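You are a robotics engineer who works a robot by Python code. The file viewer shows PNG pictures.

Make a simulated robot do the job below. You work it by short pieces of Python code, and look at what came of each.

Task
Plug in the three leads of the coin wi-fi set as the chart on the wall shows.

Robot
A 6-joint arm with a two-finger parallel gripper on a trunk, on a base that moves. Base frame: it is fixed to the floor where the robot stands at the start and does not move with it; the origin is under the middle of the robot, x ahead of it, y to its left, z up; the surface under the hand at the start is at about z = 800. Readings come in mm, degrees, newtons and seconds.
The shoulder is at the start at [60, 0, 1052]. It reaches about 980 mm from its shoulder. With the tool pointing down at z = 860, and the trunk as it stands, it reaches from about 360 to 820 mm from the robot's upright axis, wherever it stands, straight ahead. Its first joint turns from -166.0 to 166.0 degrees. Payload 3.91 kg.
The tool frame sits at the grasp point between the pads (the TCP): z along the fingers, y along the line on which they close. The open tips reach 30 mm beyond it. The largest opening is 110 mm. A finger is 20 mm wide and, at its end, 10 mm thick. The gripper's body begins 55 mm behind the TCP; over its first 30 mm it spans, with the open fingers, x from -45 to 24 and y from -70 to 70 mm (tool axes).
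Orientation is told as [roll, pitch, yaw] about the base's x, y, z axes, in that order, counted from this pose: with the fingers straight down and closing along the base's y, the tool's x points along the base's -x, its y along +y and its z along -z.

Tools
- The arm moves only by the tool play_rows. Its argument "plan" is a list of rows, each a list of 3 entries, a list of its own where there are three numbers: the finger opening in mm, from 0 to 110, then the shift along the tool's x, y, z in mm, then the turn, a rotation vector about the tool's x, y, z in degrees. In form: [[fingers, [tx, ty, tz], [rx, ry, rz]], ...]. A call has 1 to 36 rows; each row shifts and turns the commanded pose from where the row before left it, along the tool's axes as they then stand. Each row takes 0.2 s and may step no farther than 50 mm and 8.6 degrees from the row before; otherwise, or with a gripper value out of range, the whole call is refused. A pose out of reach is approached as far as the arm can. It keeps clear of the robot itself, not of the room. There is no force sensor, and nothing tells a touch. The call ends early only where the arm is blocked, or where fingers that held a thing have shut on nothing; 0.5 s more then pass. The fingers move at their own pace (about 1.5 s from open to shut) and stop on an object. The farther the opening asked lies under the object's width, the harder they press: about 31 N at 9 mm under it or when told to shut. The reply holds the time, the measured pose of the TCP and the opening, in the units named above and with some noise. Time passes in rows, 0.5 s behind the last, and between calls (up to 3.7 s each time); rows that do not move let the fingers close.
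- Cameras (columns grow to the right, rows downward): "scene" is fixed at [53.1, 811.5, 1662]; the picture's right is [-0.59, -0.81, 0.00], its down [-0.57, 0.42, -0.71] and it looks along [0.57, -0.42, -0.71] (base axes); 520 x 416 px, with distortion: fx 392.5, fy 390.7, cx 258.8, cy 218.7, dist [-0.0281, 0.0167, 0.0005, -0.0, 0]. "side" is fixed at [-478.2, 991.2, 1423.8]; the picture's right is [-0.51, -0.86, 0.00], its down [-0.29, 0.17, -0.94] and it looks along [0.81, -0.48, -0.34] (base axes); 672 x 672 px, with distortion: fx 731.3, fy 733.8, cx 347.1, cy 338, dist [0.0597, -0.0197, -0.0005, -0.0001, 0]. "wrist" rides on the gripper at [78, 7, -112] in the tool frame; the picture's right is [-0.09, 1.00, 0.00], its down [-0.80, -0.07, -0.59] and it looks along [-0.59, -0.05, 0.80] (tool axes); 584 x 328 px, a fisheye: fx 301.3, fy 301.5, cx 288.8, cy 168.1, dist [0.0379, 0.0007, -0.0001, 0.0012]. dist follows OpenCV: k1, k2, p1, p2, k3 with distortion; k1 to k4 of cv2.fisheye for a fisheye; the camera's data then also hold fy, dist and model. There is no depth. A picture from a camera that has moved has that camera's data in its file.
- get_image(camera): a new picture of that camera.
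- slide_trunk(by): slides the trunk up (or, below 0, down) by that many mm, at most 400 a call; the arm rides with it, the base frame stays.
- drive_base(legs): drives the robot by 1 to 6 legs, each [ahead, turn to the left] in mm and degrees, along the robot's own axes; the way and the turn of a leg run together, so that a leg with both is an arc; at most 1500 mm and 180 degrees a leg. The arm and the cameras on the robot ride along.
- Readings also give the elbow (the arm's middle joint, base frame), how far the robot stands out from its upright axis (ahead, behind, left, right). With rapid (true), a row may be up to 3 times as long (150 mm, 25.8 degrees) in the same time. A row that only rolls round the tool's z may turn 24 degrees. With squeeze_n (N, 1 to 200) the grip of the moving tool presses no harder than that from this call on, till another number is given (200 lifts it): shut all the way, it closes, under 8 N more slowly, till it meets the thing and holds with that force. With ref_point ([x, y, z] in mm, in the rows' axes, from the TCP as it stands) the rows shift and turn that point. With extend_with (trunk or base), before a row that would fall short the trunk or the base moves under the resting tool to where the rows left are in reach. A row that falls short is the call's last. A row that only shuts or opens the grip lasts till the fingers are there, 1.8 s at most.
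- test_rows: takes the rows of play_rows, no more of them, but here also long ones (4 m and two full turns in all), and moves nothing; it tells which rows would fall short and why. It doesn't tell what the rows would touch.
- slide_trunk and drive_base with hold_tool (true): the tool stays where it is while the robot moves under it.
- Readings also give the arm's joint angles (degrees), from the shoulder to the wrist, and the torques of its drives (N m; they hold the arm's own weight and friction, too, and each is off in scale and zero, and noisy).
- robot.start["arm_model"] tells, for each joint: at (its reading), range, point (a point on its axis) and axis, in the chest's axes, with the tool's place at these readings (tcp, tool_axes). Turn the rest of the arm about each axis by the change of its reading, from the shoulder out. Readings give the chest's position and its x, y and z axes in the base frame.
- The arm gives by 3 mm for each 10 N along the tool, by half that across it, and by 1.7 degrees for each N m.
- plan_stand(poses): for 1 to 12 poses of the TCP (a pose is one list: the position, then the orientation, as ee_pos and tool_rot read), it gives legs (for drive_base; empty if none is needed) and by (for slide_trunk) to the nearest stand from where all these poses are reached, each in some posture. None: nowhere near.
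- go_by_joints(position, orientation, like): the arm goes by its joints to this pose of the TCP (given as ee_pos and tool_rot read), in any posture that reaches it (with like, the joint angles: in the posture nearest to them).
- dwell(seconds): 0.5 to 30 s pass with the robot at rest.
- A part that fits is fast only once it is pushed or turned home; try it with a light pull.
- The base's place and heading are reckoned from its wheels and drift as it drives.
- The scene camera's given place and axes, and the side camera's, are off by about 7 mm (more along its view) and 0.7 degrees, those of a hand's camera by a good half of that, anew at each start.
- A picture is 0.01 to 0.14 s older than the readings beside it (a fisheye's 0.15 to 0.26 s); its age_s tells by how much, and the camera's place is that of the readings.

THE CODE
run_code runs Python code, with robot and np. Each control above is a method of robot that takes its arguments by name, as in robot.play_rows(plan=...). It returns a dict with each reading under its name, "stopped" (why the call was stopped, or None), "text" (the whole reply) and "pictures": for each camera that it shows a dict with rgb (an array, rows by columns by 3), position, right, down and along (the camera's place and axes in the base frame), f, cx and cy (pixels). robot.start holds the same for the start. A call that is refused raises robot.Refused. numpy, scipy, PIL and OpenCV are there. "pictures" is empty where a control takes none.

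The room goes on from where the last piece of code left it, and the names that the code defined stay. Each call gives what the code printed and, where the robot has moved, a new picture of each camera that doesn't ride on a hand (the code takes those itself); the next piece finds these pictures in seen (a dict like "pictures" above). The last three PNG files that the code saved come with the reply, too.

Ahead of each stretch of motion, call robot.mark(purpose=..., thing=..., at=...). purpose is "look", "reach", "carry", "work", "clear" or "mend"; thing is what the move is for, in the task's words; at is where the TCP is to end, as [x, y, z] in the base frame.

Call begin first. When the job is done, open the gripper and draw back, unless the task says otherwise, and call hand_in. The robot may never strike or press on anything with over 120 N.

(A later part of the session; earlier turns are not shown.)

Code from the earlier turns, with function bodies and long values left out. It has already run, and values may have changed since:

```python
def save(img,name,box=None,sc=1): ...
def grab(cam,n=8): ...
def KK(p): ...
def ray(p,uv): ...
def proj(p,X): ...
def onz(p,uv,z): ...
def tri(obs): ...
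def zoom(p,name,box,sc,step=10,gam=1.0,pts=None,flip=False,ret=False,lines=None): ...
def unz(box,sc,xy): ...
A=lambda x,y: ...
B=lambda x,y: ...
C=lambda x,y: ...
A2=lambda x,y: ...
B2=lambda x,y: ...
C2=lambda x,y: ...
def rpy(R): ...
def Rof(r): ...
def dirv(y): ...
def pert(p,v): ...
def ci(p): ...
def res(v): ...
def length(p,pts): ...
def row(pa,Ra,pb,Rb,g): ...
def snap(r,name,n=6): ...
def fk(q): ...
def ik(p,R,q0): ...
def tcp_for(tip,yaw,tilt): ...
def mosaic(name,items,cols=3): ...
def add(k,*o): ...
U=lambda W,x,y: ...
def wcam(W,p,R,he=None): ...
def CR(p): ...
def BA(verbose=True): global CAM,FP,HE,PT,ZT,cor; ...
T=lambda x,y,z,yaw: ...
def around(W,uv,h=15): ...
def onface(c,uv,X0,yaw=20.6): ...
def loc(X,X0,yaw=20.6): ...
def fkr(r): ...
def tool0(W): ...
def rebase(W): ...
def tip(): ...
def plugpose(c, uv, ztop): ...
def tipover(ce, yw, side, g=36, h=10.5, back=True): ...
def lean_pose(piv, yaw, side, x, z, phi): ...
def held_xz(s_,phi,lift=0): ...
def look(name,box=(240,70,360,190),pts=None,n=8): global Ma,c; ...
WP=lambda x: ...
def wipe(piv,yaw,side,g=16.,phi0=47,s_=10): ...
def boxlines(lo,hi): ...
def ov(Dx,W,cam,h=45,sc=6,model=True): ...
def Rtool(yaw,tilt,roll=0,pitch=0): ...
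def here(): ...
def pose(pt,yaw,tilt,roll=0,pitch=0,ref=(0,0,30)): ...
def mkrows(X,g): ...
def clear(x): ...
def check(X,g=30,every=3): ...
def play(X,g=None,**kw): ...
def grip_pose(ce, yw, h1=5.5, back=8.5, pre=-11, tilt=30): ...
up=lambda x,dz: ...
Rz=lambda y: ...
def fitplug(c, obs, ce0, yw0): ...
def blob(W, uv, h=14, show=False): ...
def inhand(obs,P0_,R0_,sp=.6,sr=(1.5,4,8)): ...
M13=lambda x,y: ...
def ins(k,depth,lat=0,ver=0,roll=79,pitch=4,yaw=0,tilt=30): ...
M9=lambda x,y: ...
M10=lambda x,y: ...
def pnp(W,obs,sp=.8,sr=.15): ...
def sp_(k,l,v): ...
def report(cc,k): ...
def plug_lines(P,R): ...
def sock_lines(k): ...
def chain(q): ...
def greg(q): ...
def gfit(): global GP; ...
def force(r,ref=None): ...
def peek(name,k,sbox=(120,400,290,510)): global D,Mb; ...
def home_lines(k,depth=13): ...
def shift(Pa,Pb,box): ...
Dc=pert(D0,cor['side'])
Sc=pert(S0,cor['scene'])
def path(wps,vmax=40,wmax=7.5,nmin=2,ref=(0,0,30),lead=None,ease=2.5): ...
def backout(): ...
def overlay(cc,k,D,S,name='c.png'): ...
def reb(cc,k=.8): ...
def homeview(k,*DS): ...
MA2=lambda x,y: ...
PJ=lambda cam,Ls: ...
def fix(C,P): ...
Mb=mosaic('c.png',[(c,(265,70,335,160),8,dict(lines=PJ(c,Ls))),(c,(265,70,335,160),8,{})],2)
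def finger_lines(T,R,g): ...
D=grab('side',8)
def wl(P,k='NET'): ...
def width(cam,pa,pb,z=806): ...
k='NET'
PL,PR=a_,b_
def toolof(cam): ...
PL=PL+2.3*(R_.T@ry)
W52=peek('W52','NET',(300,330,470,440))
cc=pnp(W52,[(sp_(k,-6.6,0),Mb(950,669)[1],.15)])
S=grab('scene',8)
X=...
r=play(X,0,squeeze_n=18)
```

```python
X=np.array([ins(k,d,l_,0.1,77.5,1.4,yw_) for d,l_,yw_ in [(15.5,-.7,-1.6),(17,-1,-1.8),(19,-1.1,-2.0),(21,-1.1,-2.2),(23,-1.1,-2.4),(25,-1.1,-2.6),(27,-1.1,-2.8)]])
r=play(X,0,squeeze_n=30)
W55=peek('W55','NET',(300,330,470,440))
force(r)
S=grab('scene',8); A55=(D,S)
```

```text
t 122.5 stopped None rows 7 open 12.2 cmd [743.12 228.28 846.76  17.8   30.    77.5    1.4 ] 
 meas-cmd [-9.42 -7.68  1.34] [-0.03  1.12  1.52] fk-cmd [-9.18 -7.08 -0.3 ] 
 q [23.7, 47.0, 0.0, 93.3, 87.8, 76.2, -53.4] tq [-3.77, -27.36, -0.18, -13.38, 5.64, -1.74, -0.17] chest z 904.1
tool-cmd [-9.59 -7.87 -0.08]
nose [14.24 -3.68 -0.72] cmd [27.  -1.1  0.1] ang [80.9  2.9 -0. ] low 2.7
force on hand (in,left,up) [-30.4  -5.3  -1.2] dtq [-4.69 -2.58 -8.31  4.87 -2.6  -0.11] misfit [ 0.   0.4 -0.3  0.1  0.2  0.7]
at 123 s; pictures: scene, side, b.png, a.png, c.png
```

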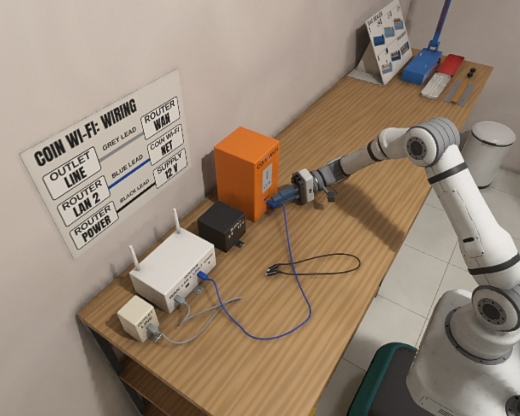

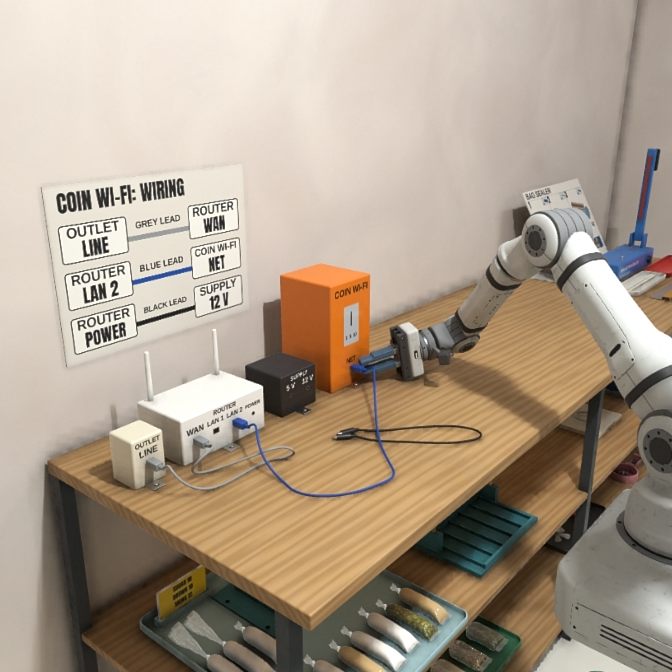

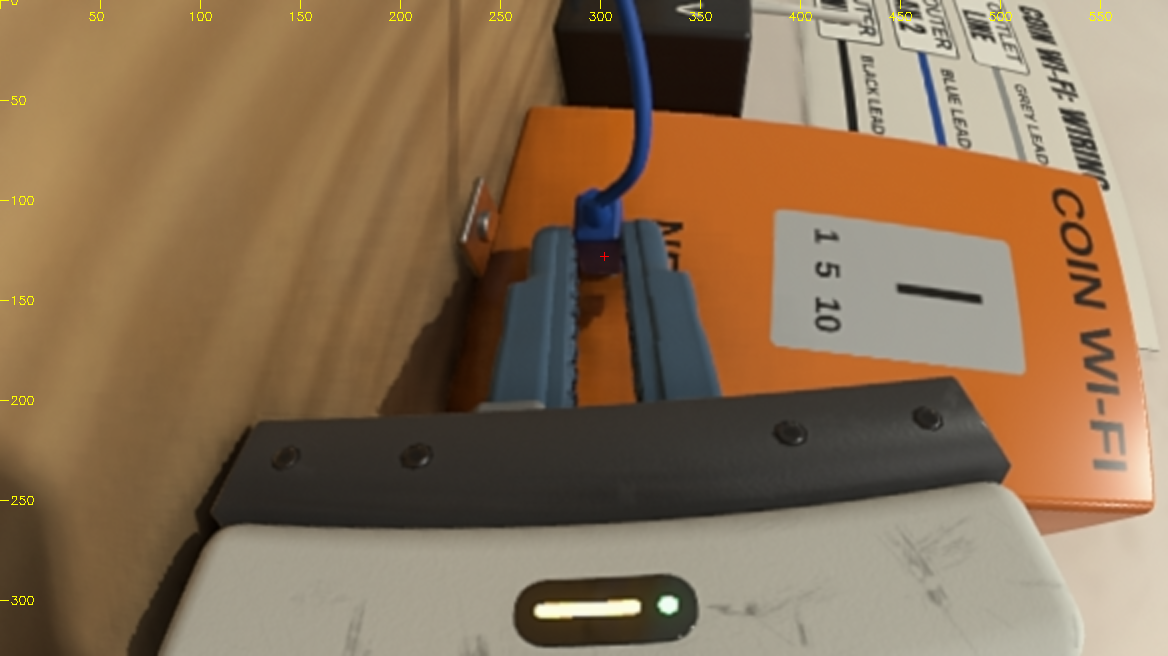

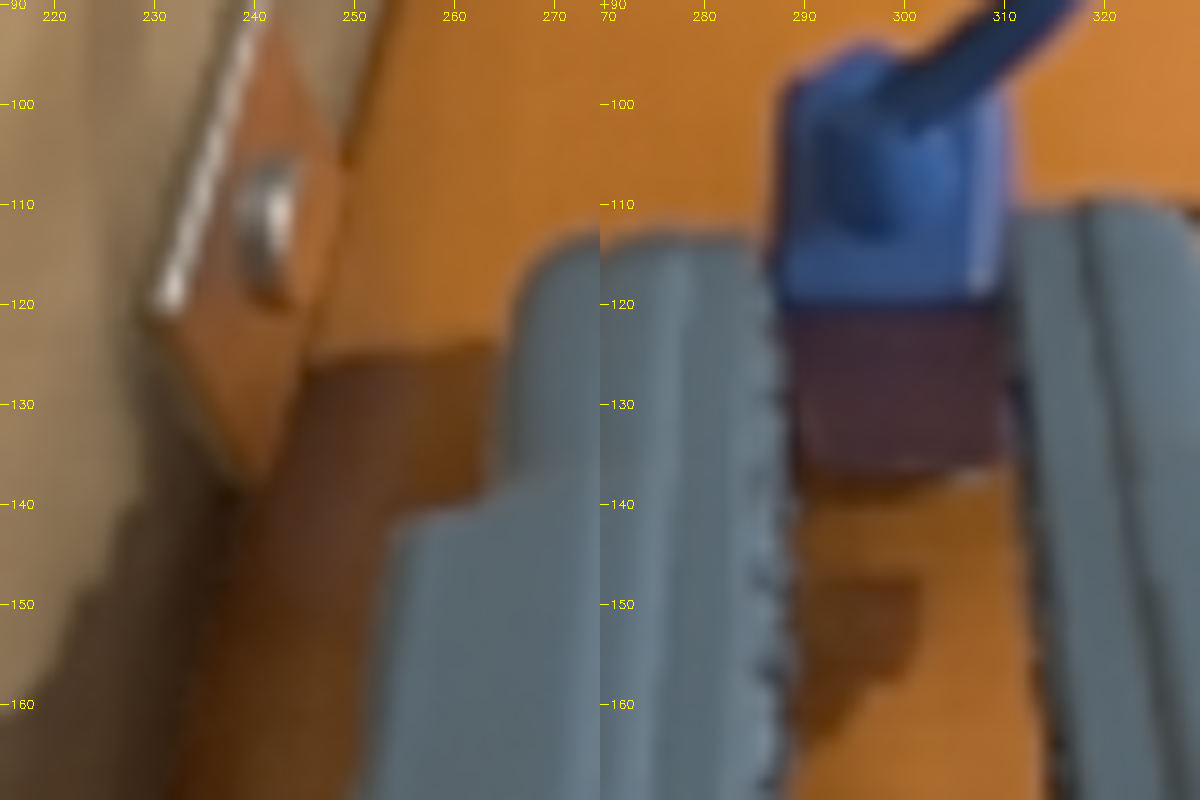

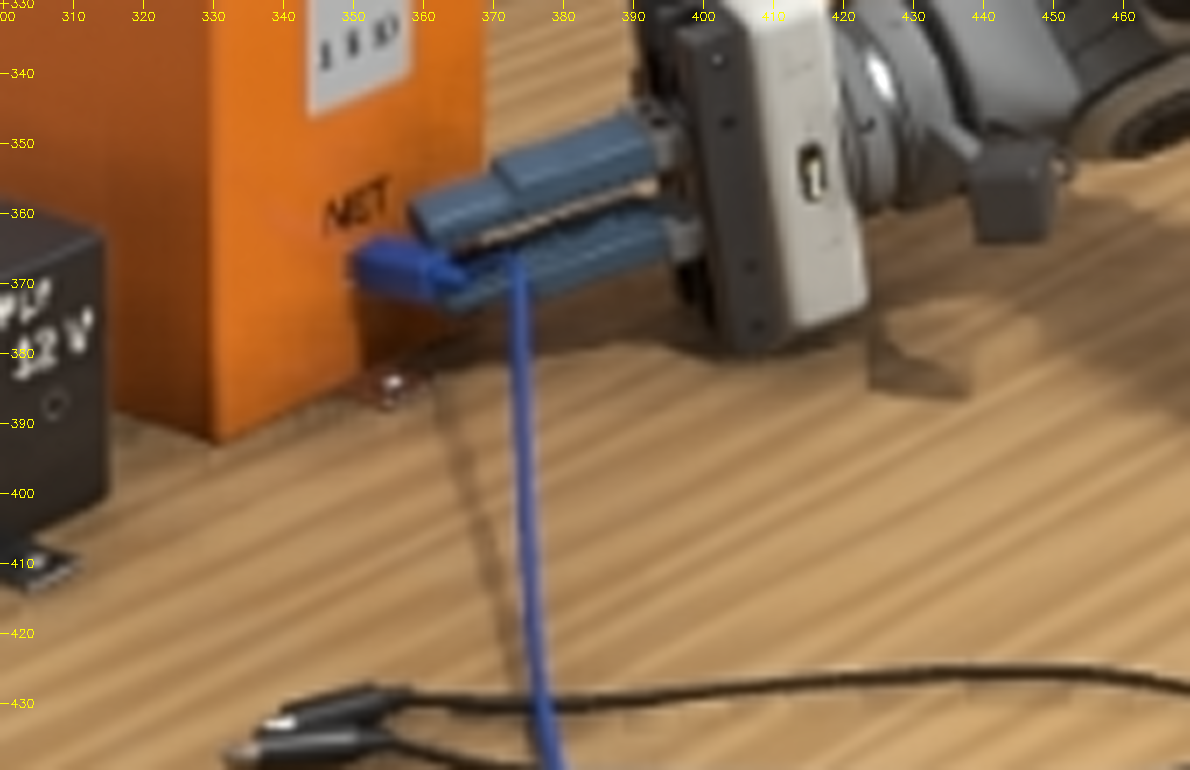

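```python
homeview('NET',A55)
OBS4=[((-12.1,0,-7.1),Mb(892,76)[1]),((-12.1,-6.4,7.1),Mb(772,303)[1]),((-12.1,6.4,7.1),Mb(1003,299)[1]),((12.1,-4,7.1),Mb(845,475)[1]),((12.1,4,7.1),Mb(975,470)[1])]
a_,b_=inhand(OBS4,PL,PR,sp=1.5); T_,R_=tool0(W55)
print(wl(T_+R_@(a_+25.5*b_[:,0])),wl(T_+R_@(a_+12.5*b_[:,0])),wl(T_+R_@(a_-12.5*b_[:,0])))
```

```text
in hand [2.2  0.1  2.89 0.98 4.5  0.3 ] [-0.1 -0.  -0.1 -0.1  0.2 -0.1  0.1 -0.  -0.   0.4]
[13.7  1.9 -1.5] [ 0.8  0.9 -0.8] [-24.1  -1.1   0.6]
at 123 s; pictures: c.png
```

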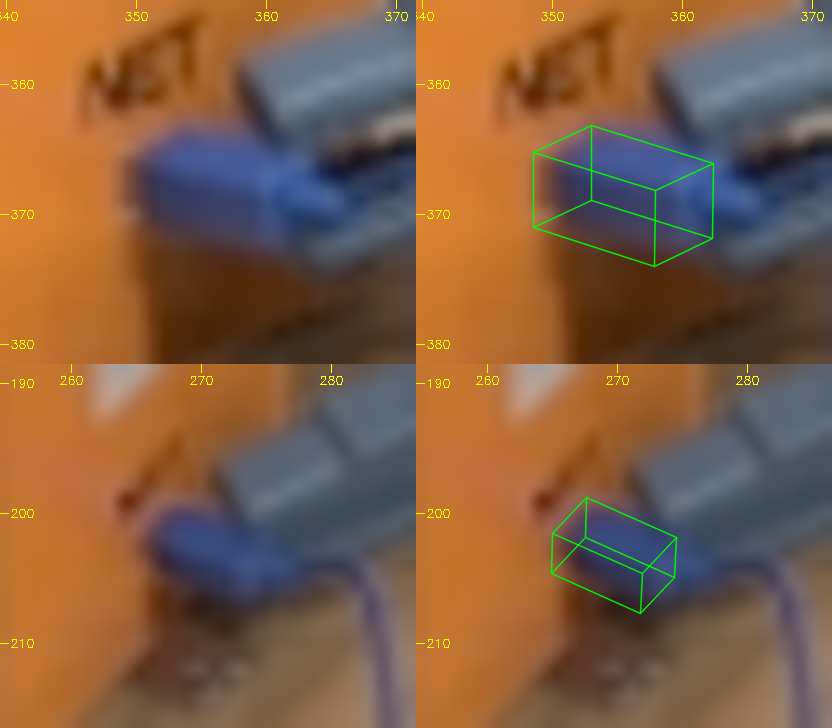

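```python
X=np.array([ins(k,d,l_,0.2,77.3,p_,yw_) for d,l_,p_,yw_ in [(27.2,-.6,1.2,-4.2),(27.8,-.1,1.,-5.6),(28.6,.2,.9,-6.6),(29.6,.2,.9,-6.8)]])
print([clear(x) for x in X])
r=play(X,0)
W56=peek('W56','NET',(300,330,470,440))
force(r)
S=grab('scene',8); A56=(D,S)
homeview('NET',A55,A56)
print('side',shift(A55[0],A56[0],(346,361,357,373)),'scene',shift(A55[1],A56[1],(263,197,271,208)))
```

```text
[(np.float64(2.1), 21, 18), (np.float64(1.7), 21, 20), (np.float64(1.6), 20, 21), (np.float64(1.6), 20, 20)]
t 123.5 stopped None rows 4 open 12.2 cmd [741.98 232.98 846.56  13.8   30.    77.3    0.9 ] 
 meas-cmd [-9.78 -9.38 -0.16] [-0.14  0.69  1.52] fk-cmd [-9.34 -7.39 -0.73] 
 q [23.0, 45.5, 0.0, 96.8, 92.2, 73.2, -56.2] tq [-5.21, -26.85, -0.52, -13.2, 5.27, -1.31, -0.15] chest z 904.1
tool-cmd [-9.73 -8.61 -0.34]
nose [16.6  -3.03 -0.81] cmd [29.6  0.2  0.2] ang [80.6  2.2 -4.1] low 1.9
force on hand (in,left,up) [-32.1  -7.2  -0.2] dtq [-6.13 -2.51 -8.2   4.54 -2.19 -0.09] misfit [ 0.3  1.7 -1.5 -0.2  0.7  0.5]
shift [0.92 1.4  1.4 ]
side [ 0.97 -0.3   0.1 ] scene [ 0.96 -0.2   0.2 ]
at 123 s; pictures: scene, side, b.png, a.png, c.png
```

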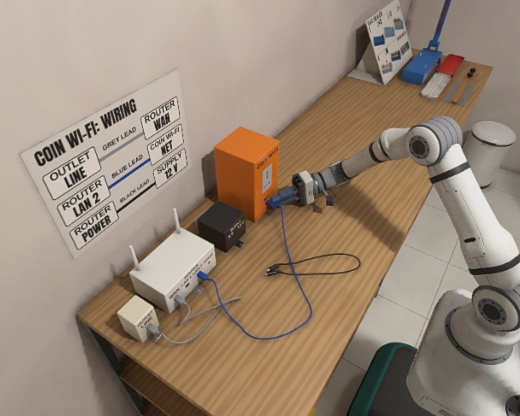

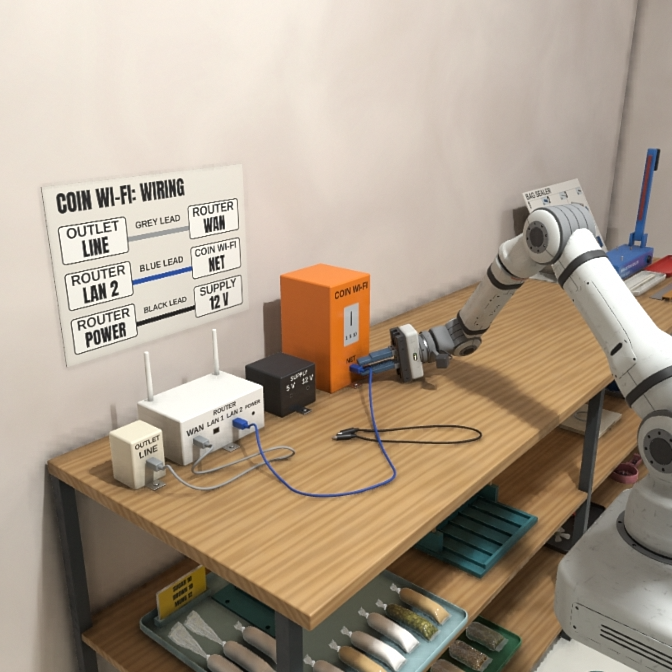

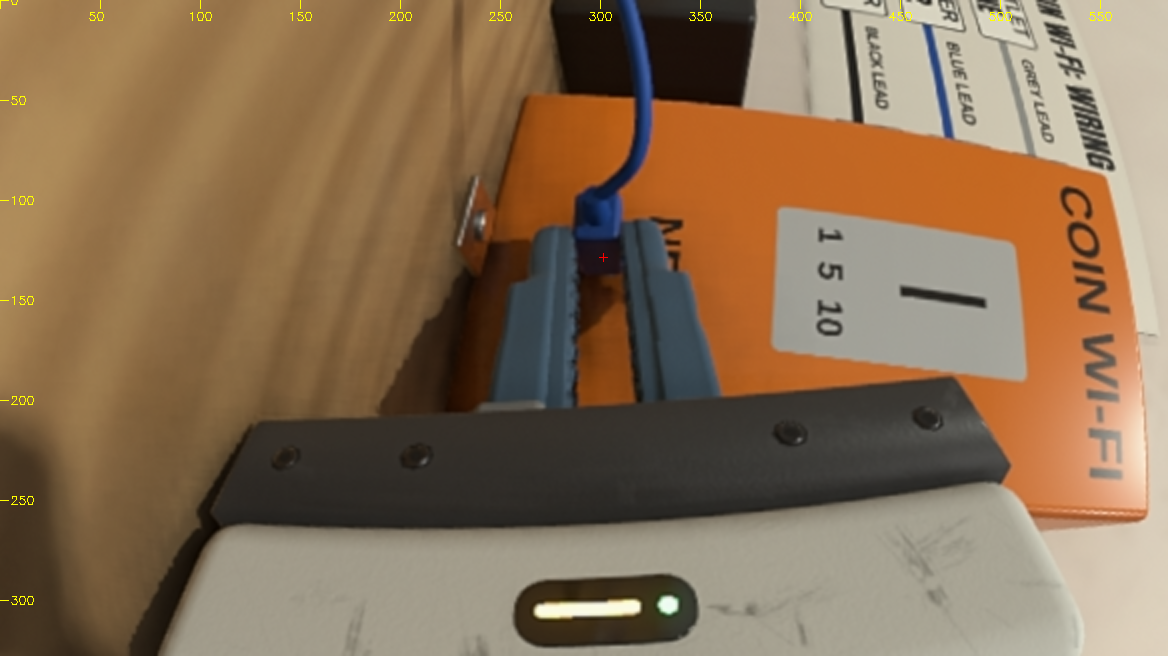

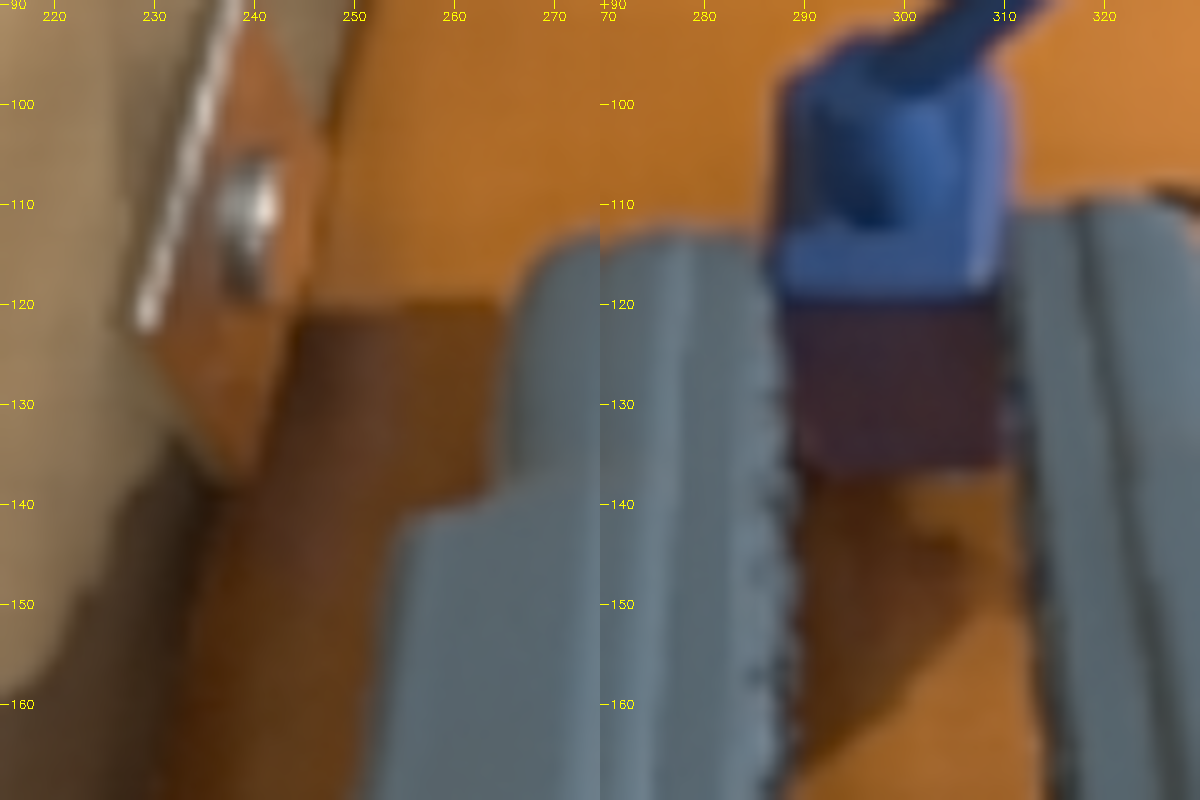

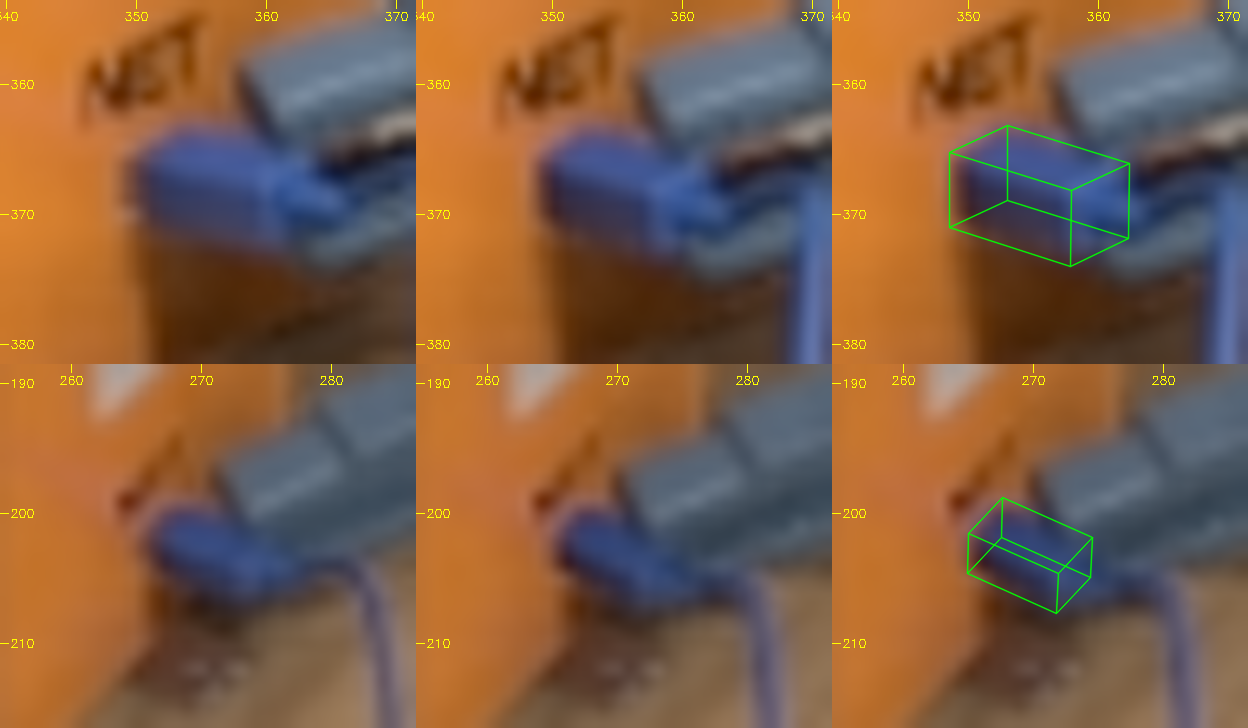

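```python
X=np.array([ins(k,d,0,0.4,77.3,.9,-6.9) for d in (30.6,31.8)])
r=play(X,0)
W57=peek('W57','NET',(300,330,470,440))
force(r)
S=grab('scene',8); A57=(D,S)
homeview('NET',A56,A57)
print('side',shift(A56[0],A57[0],(346,361,357,373)),'scene',shift(A56[1],A57[1],(263,197,271,208)))
```

```text
t 124.1 stopped None rows 2 open 12.3 cmd [744.04 233.63 846.76  13.7   30.    77.3    0.9 ] 
 meas-cmd [-11.34  -7.73   1.14] [0.05 0.63 1.53] fk-cmd [-10.71  -7.28  -1.43] 
 q [22.9, 45.6, 0.0, 96.8, 92.6, 73.1, -56.4] tq [-5.9, -27.76, -0.42, -13.58, 5.73, -1.48, -0.1] chest z 904.1
tool-cmd [-10.75  -8.14  -0.28]
nose [18.1  -2.5  -0.34] cmd [31.8  0.   0.4] ang [80.7  2.  -4.3] low 1.9
force on hand (in,left,up) [-35.2  -8.   -0.4] dtq [-6.82 -3.4  -8.58  5.   -2.36 -0.04] misfit [ 0.6  3.4 -3.5 -0.8  1.1 -0.7]
shift [ 0.99 -0.2   0.2 ]
side [ 0.98 -0.1   0.1 ] scene [1. 0. 0.]
at 124 s; pictures: scene, side, b.png, a.png, c.png
```

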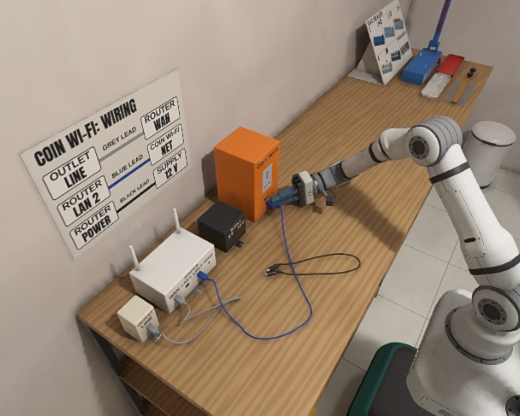

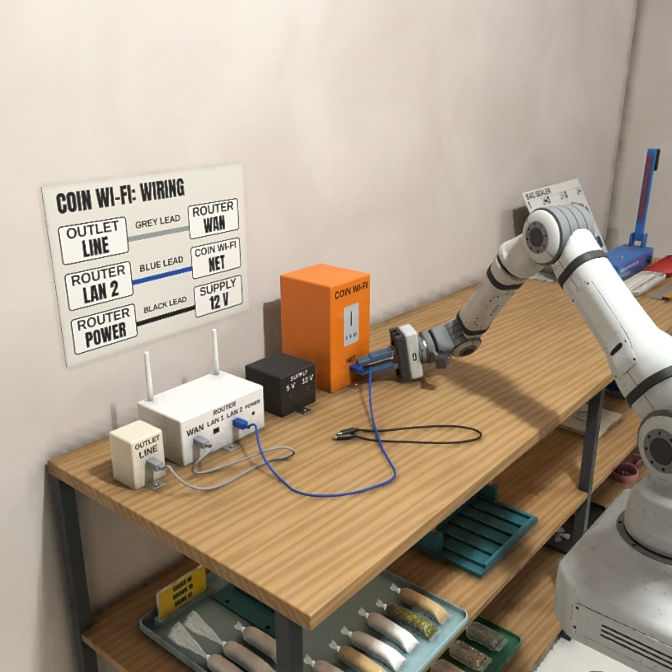

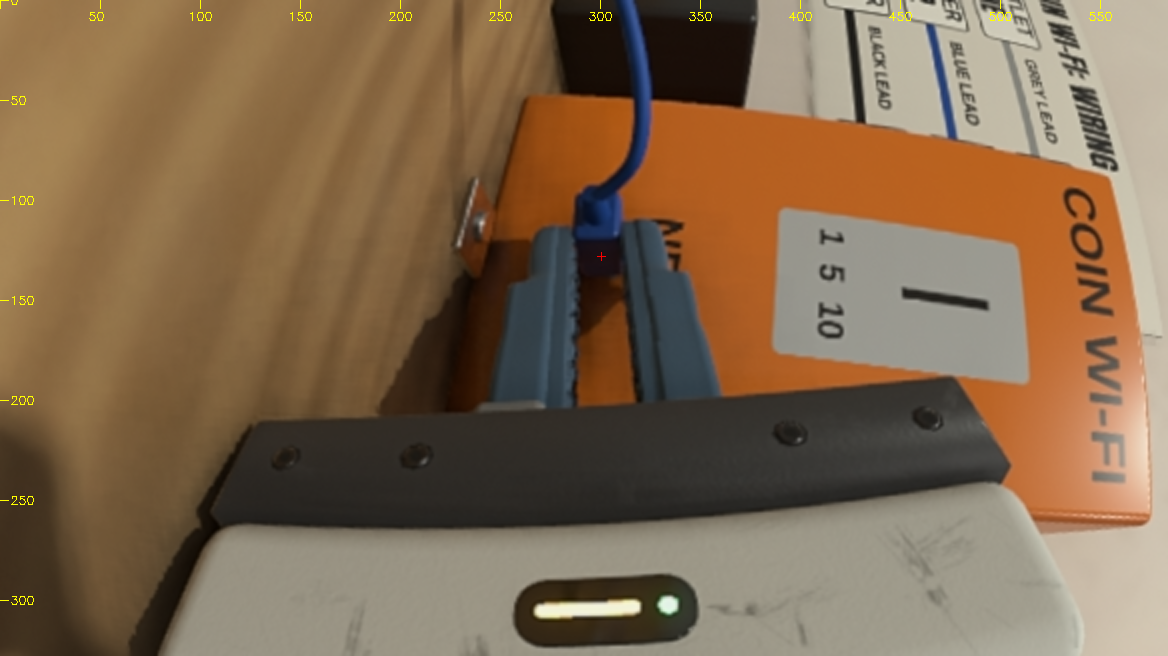

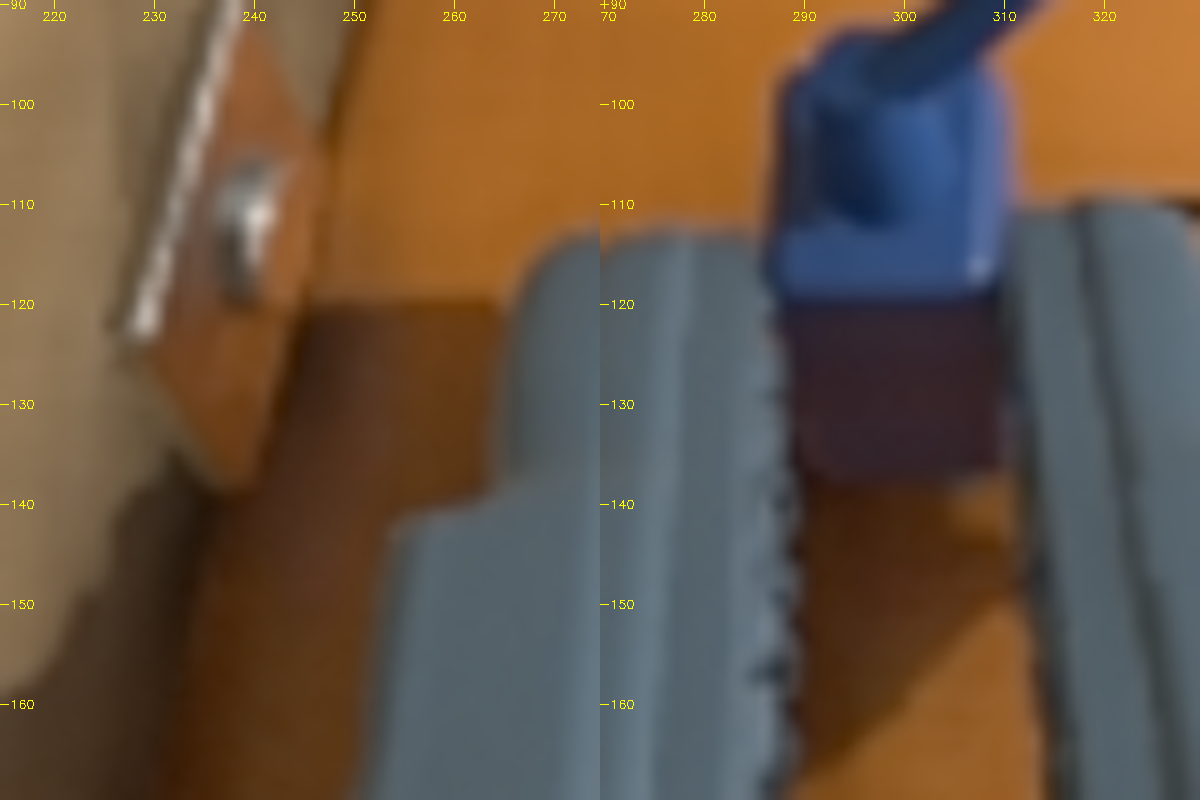

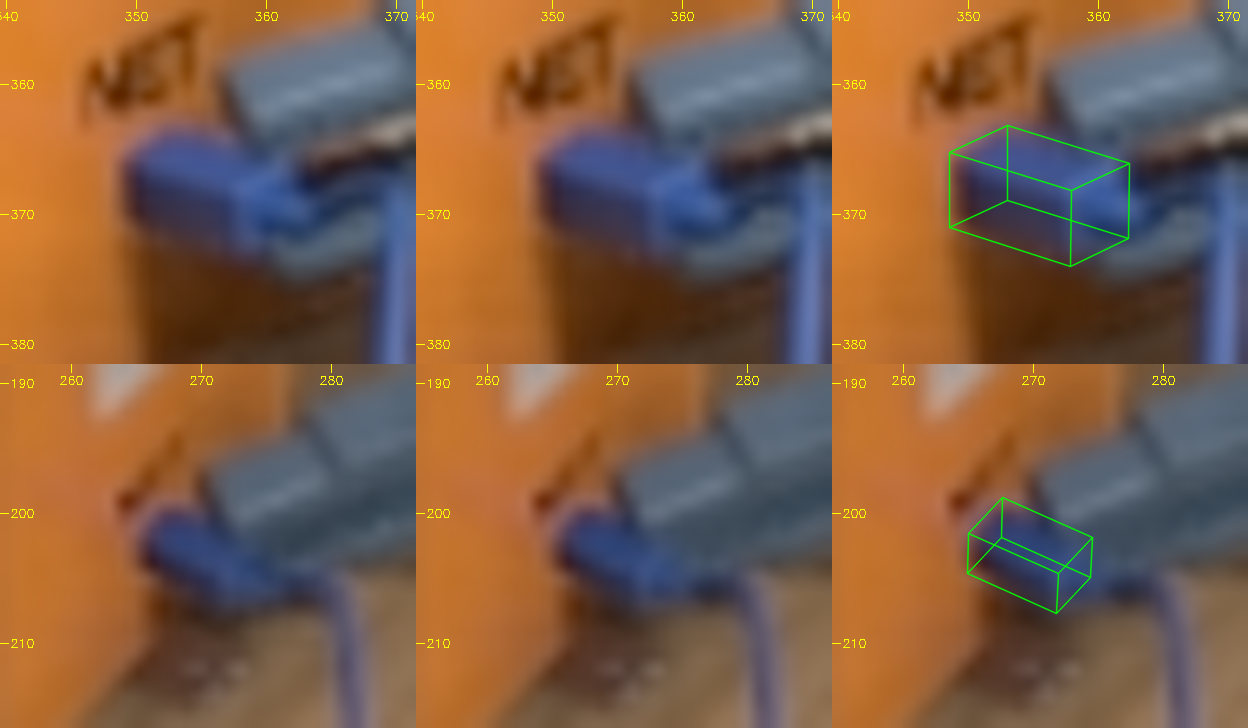

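```python
X=np.array([ins(k,d,l_,v,77.3,.9,yw_) for d,l_,v,yw_ in [(25,-1.4,.1,-6.3),(18.8,-2.6,-.1,-5.7)]])
r=play(X,0)
X=np.array([ins(k,d,-2.8,-.1,77.3,.9,yw_) for d,yw_ in [(17.5,-5.6),(16,-5.5),(14.5,-5.4)]])
r=play(X,0,squeeze_n=6)
W58=peek('W58','NET',(300,330,470,440))
force(r)
S=grab('scene',8); A58=(D,S)
homeview('NET',A57,A58)
print('side',shift(A57[0],A58[0],(346,361,357,373)),'scene',shift(A57[1],A58[1],(263,197,271,208)))
```

```text
t 125.0 stopped None rows 2 open 12.2 cmd [733.68 225.83 846.26  14.9   30.    77.3    0.9 ] 
 meas-cmd [-1.08 -0.03  1.54] [0.09 0.42 0.14] fk-cmd [ 0.06 -1.16  0.92] 
 q [23.1, 45.3, 0.0, 97.3, 92.8, 73.3, -57.0] tq [1.42, -25.95, -0.38, -7.15, 1.73, 0.46, -0.04] chest z 904.4
t 125.7 stopped None rows 3 open 12.5 cmd [729.95 223.94 846.26  15.2   30.    77.3    0.9 ] 
 meas-cmd [2.45 1.56 1.54] [ 0.19  0.39 -0.45] fk-cmd [2.69 1.91 2.59] 
 q [23.1, 45.1, 0.0, 97.7, 93.2, 73.3, -57.3] tq [2.89, -25.3, -0.39, -3.49, -0.12, 1.46, -0.13] chest z 905.2
tool-cmd [2.34 1.14 1.34]
nose [17.25 -2.88  1.12] cmd [14.5 -2.8 -0.1] ang [80.8  1.6 -4.7] low 2.7
force on hand (in,left,up) [ 7.7  2.5 -1.2] dtq [ 1.97 -1.09  1.49 -0.85  0.57 -0.07] misfit [0.2 2.  0.1 0.8 1.  1.3]
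shift [ 0.99  0.1  -0.1 ]
side [1.  0.1 0. ] scene [ 1.   0.1 -0.1]
at 126 s; pictures: scene, side, b.png, a.png, c.png
```

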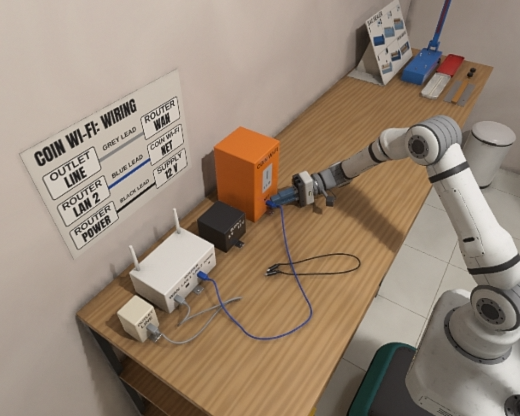

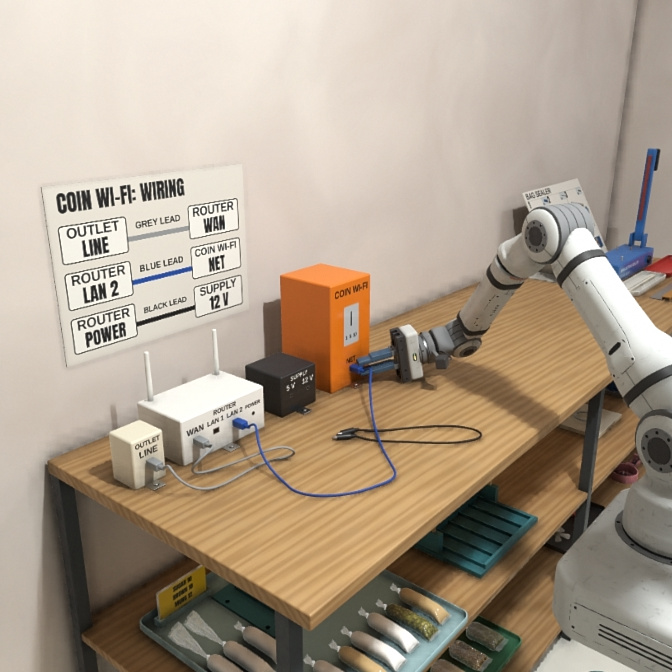

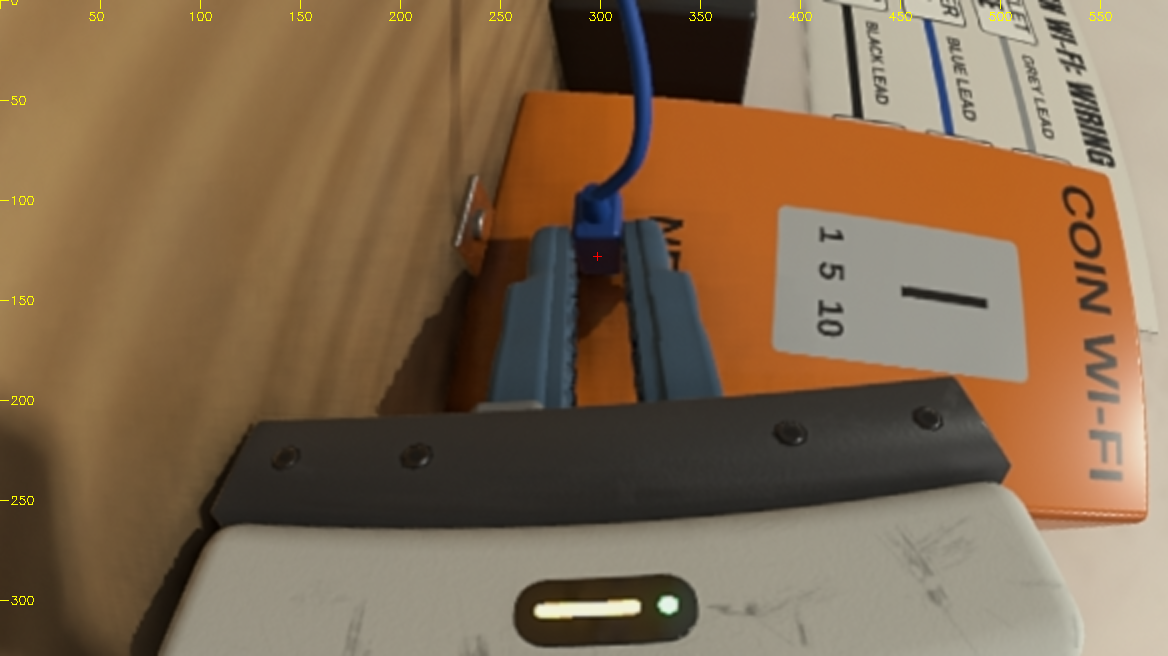

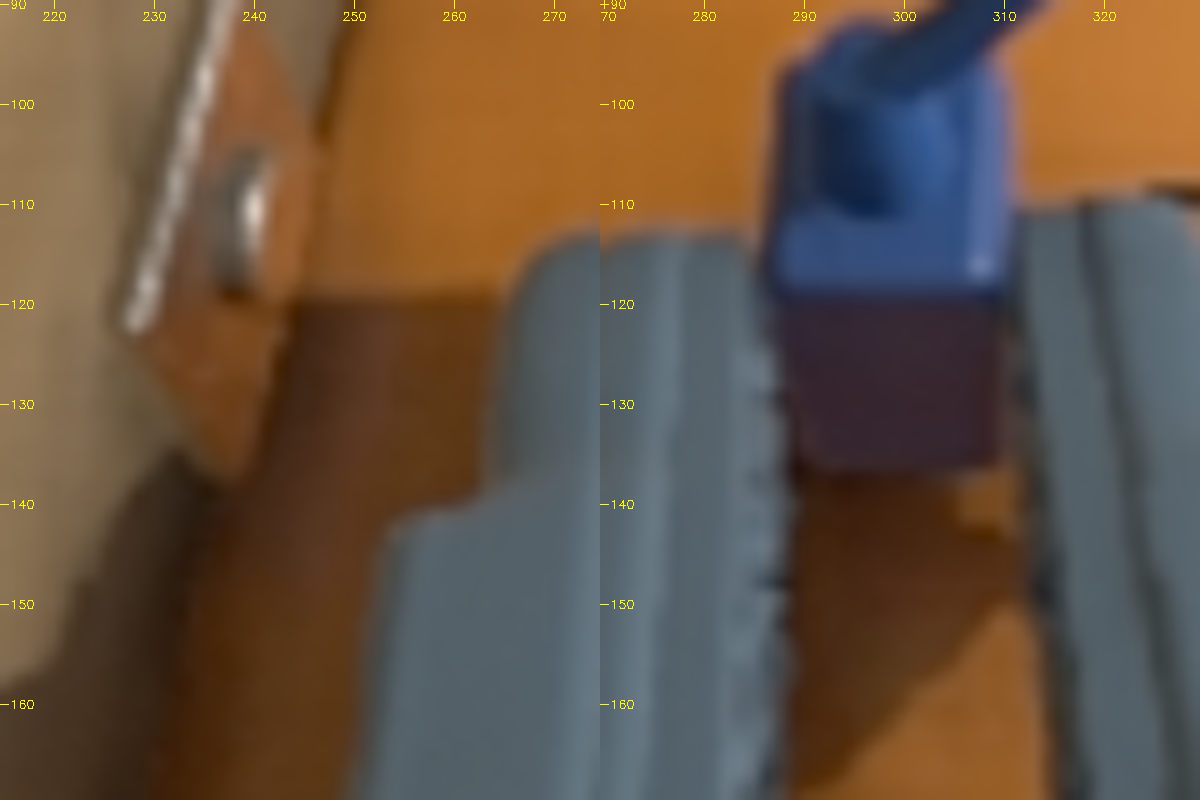

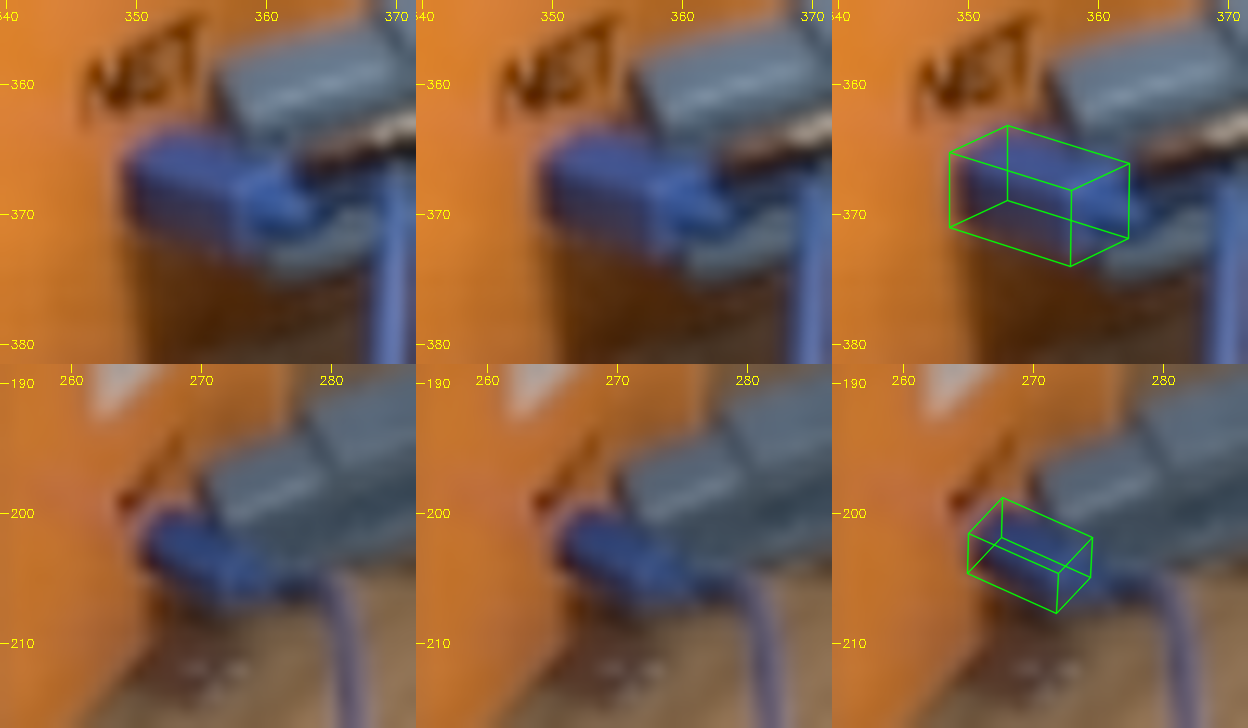

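```python
x0=ins(k,17,-2.8,0,77.3,.9,-5.6)
robot.mark(purpose='clear',thing='blue lead plug in COIN WI-FI NET',at=[float(v) for v in ins(k,-15,-45,60,58,1,-8,tilt=18)[:3]])
r=play(np.array([x0,x0]),28)
W59=look('W59',(255,85,345,175))
force(r)
D=grab('side',16); S=grab('scene',16); A59=(D,S); Dx=fix(Dc,D); Sx=fix(Sc,S)
print('side',shift(A57[0],A59[0],(346,361,357,373)),'scene',shift(A57[1],A59[1],(263,197,271,208)))
M1=mosaic('c.png',[(Dx,(325,418,385,448),20,dict(gam=.7)),(Sx,(256,254,304,282),25,dict(gam=.7))],1)
M2=mosaic('a.png',[(Sx,(160,190,380,350),5,{})],1)
```

```text
t 126.7 stopped None rows 2 open 28.0 cmd [732.14 224.95 846.36  15.    30.    77.3    0.9 ] 
 meas-cmd [ 0.66 -1.95  1.04] [-0.03 -0.07 -0.16] fk-cmd [ 0.07 -1.63  2.65] 
 q [23.2, 45.2, 0.0, 97.5, 92.9, 73.3, -57.5] tq [1.34, -24.35, -0.5, -5.1, 0.68, 0.96, -0.04] chest z 906.0
tool-cmd [ 0.1  -1.37  1.52]
force on hand (in,left,up) [ 0.8  0.6 -0.3] dtq [ 0.42 -0.11 -0.12 -0.05  0.07  0.02] misfit [-0.1 -0.2  0.7  0.3 -0.1 -0.4]
side [ 0.97 -0.2   0.  ] scene [0.97 0.   0.  ]
at 127 s; pictures: scene, side, b.png, c.png, a.png
```

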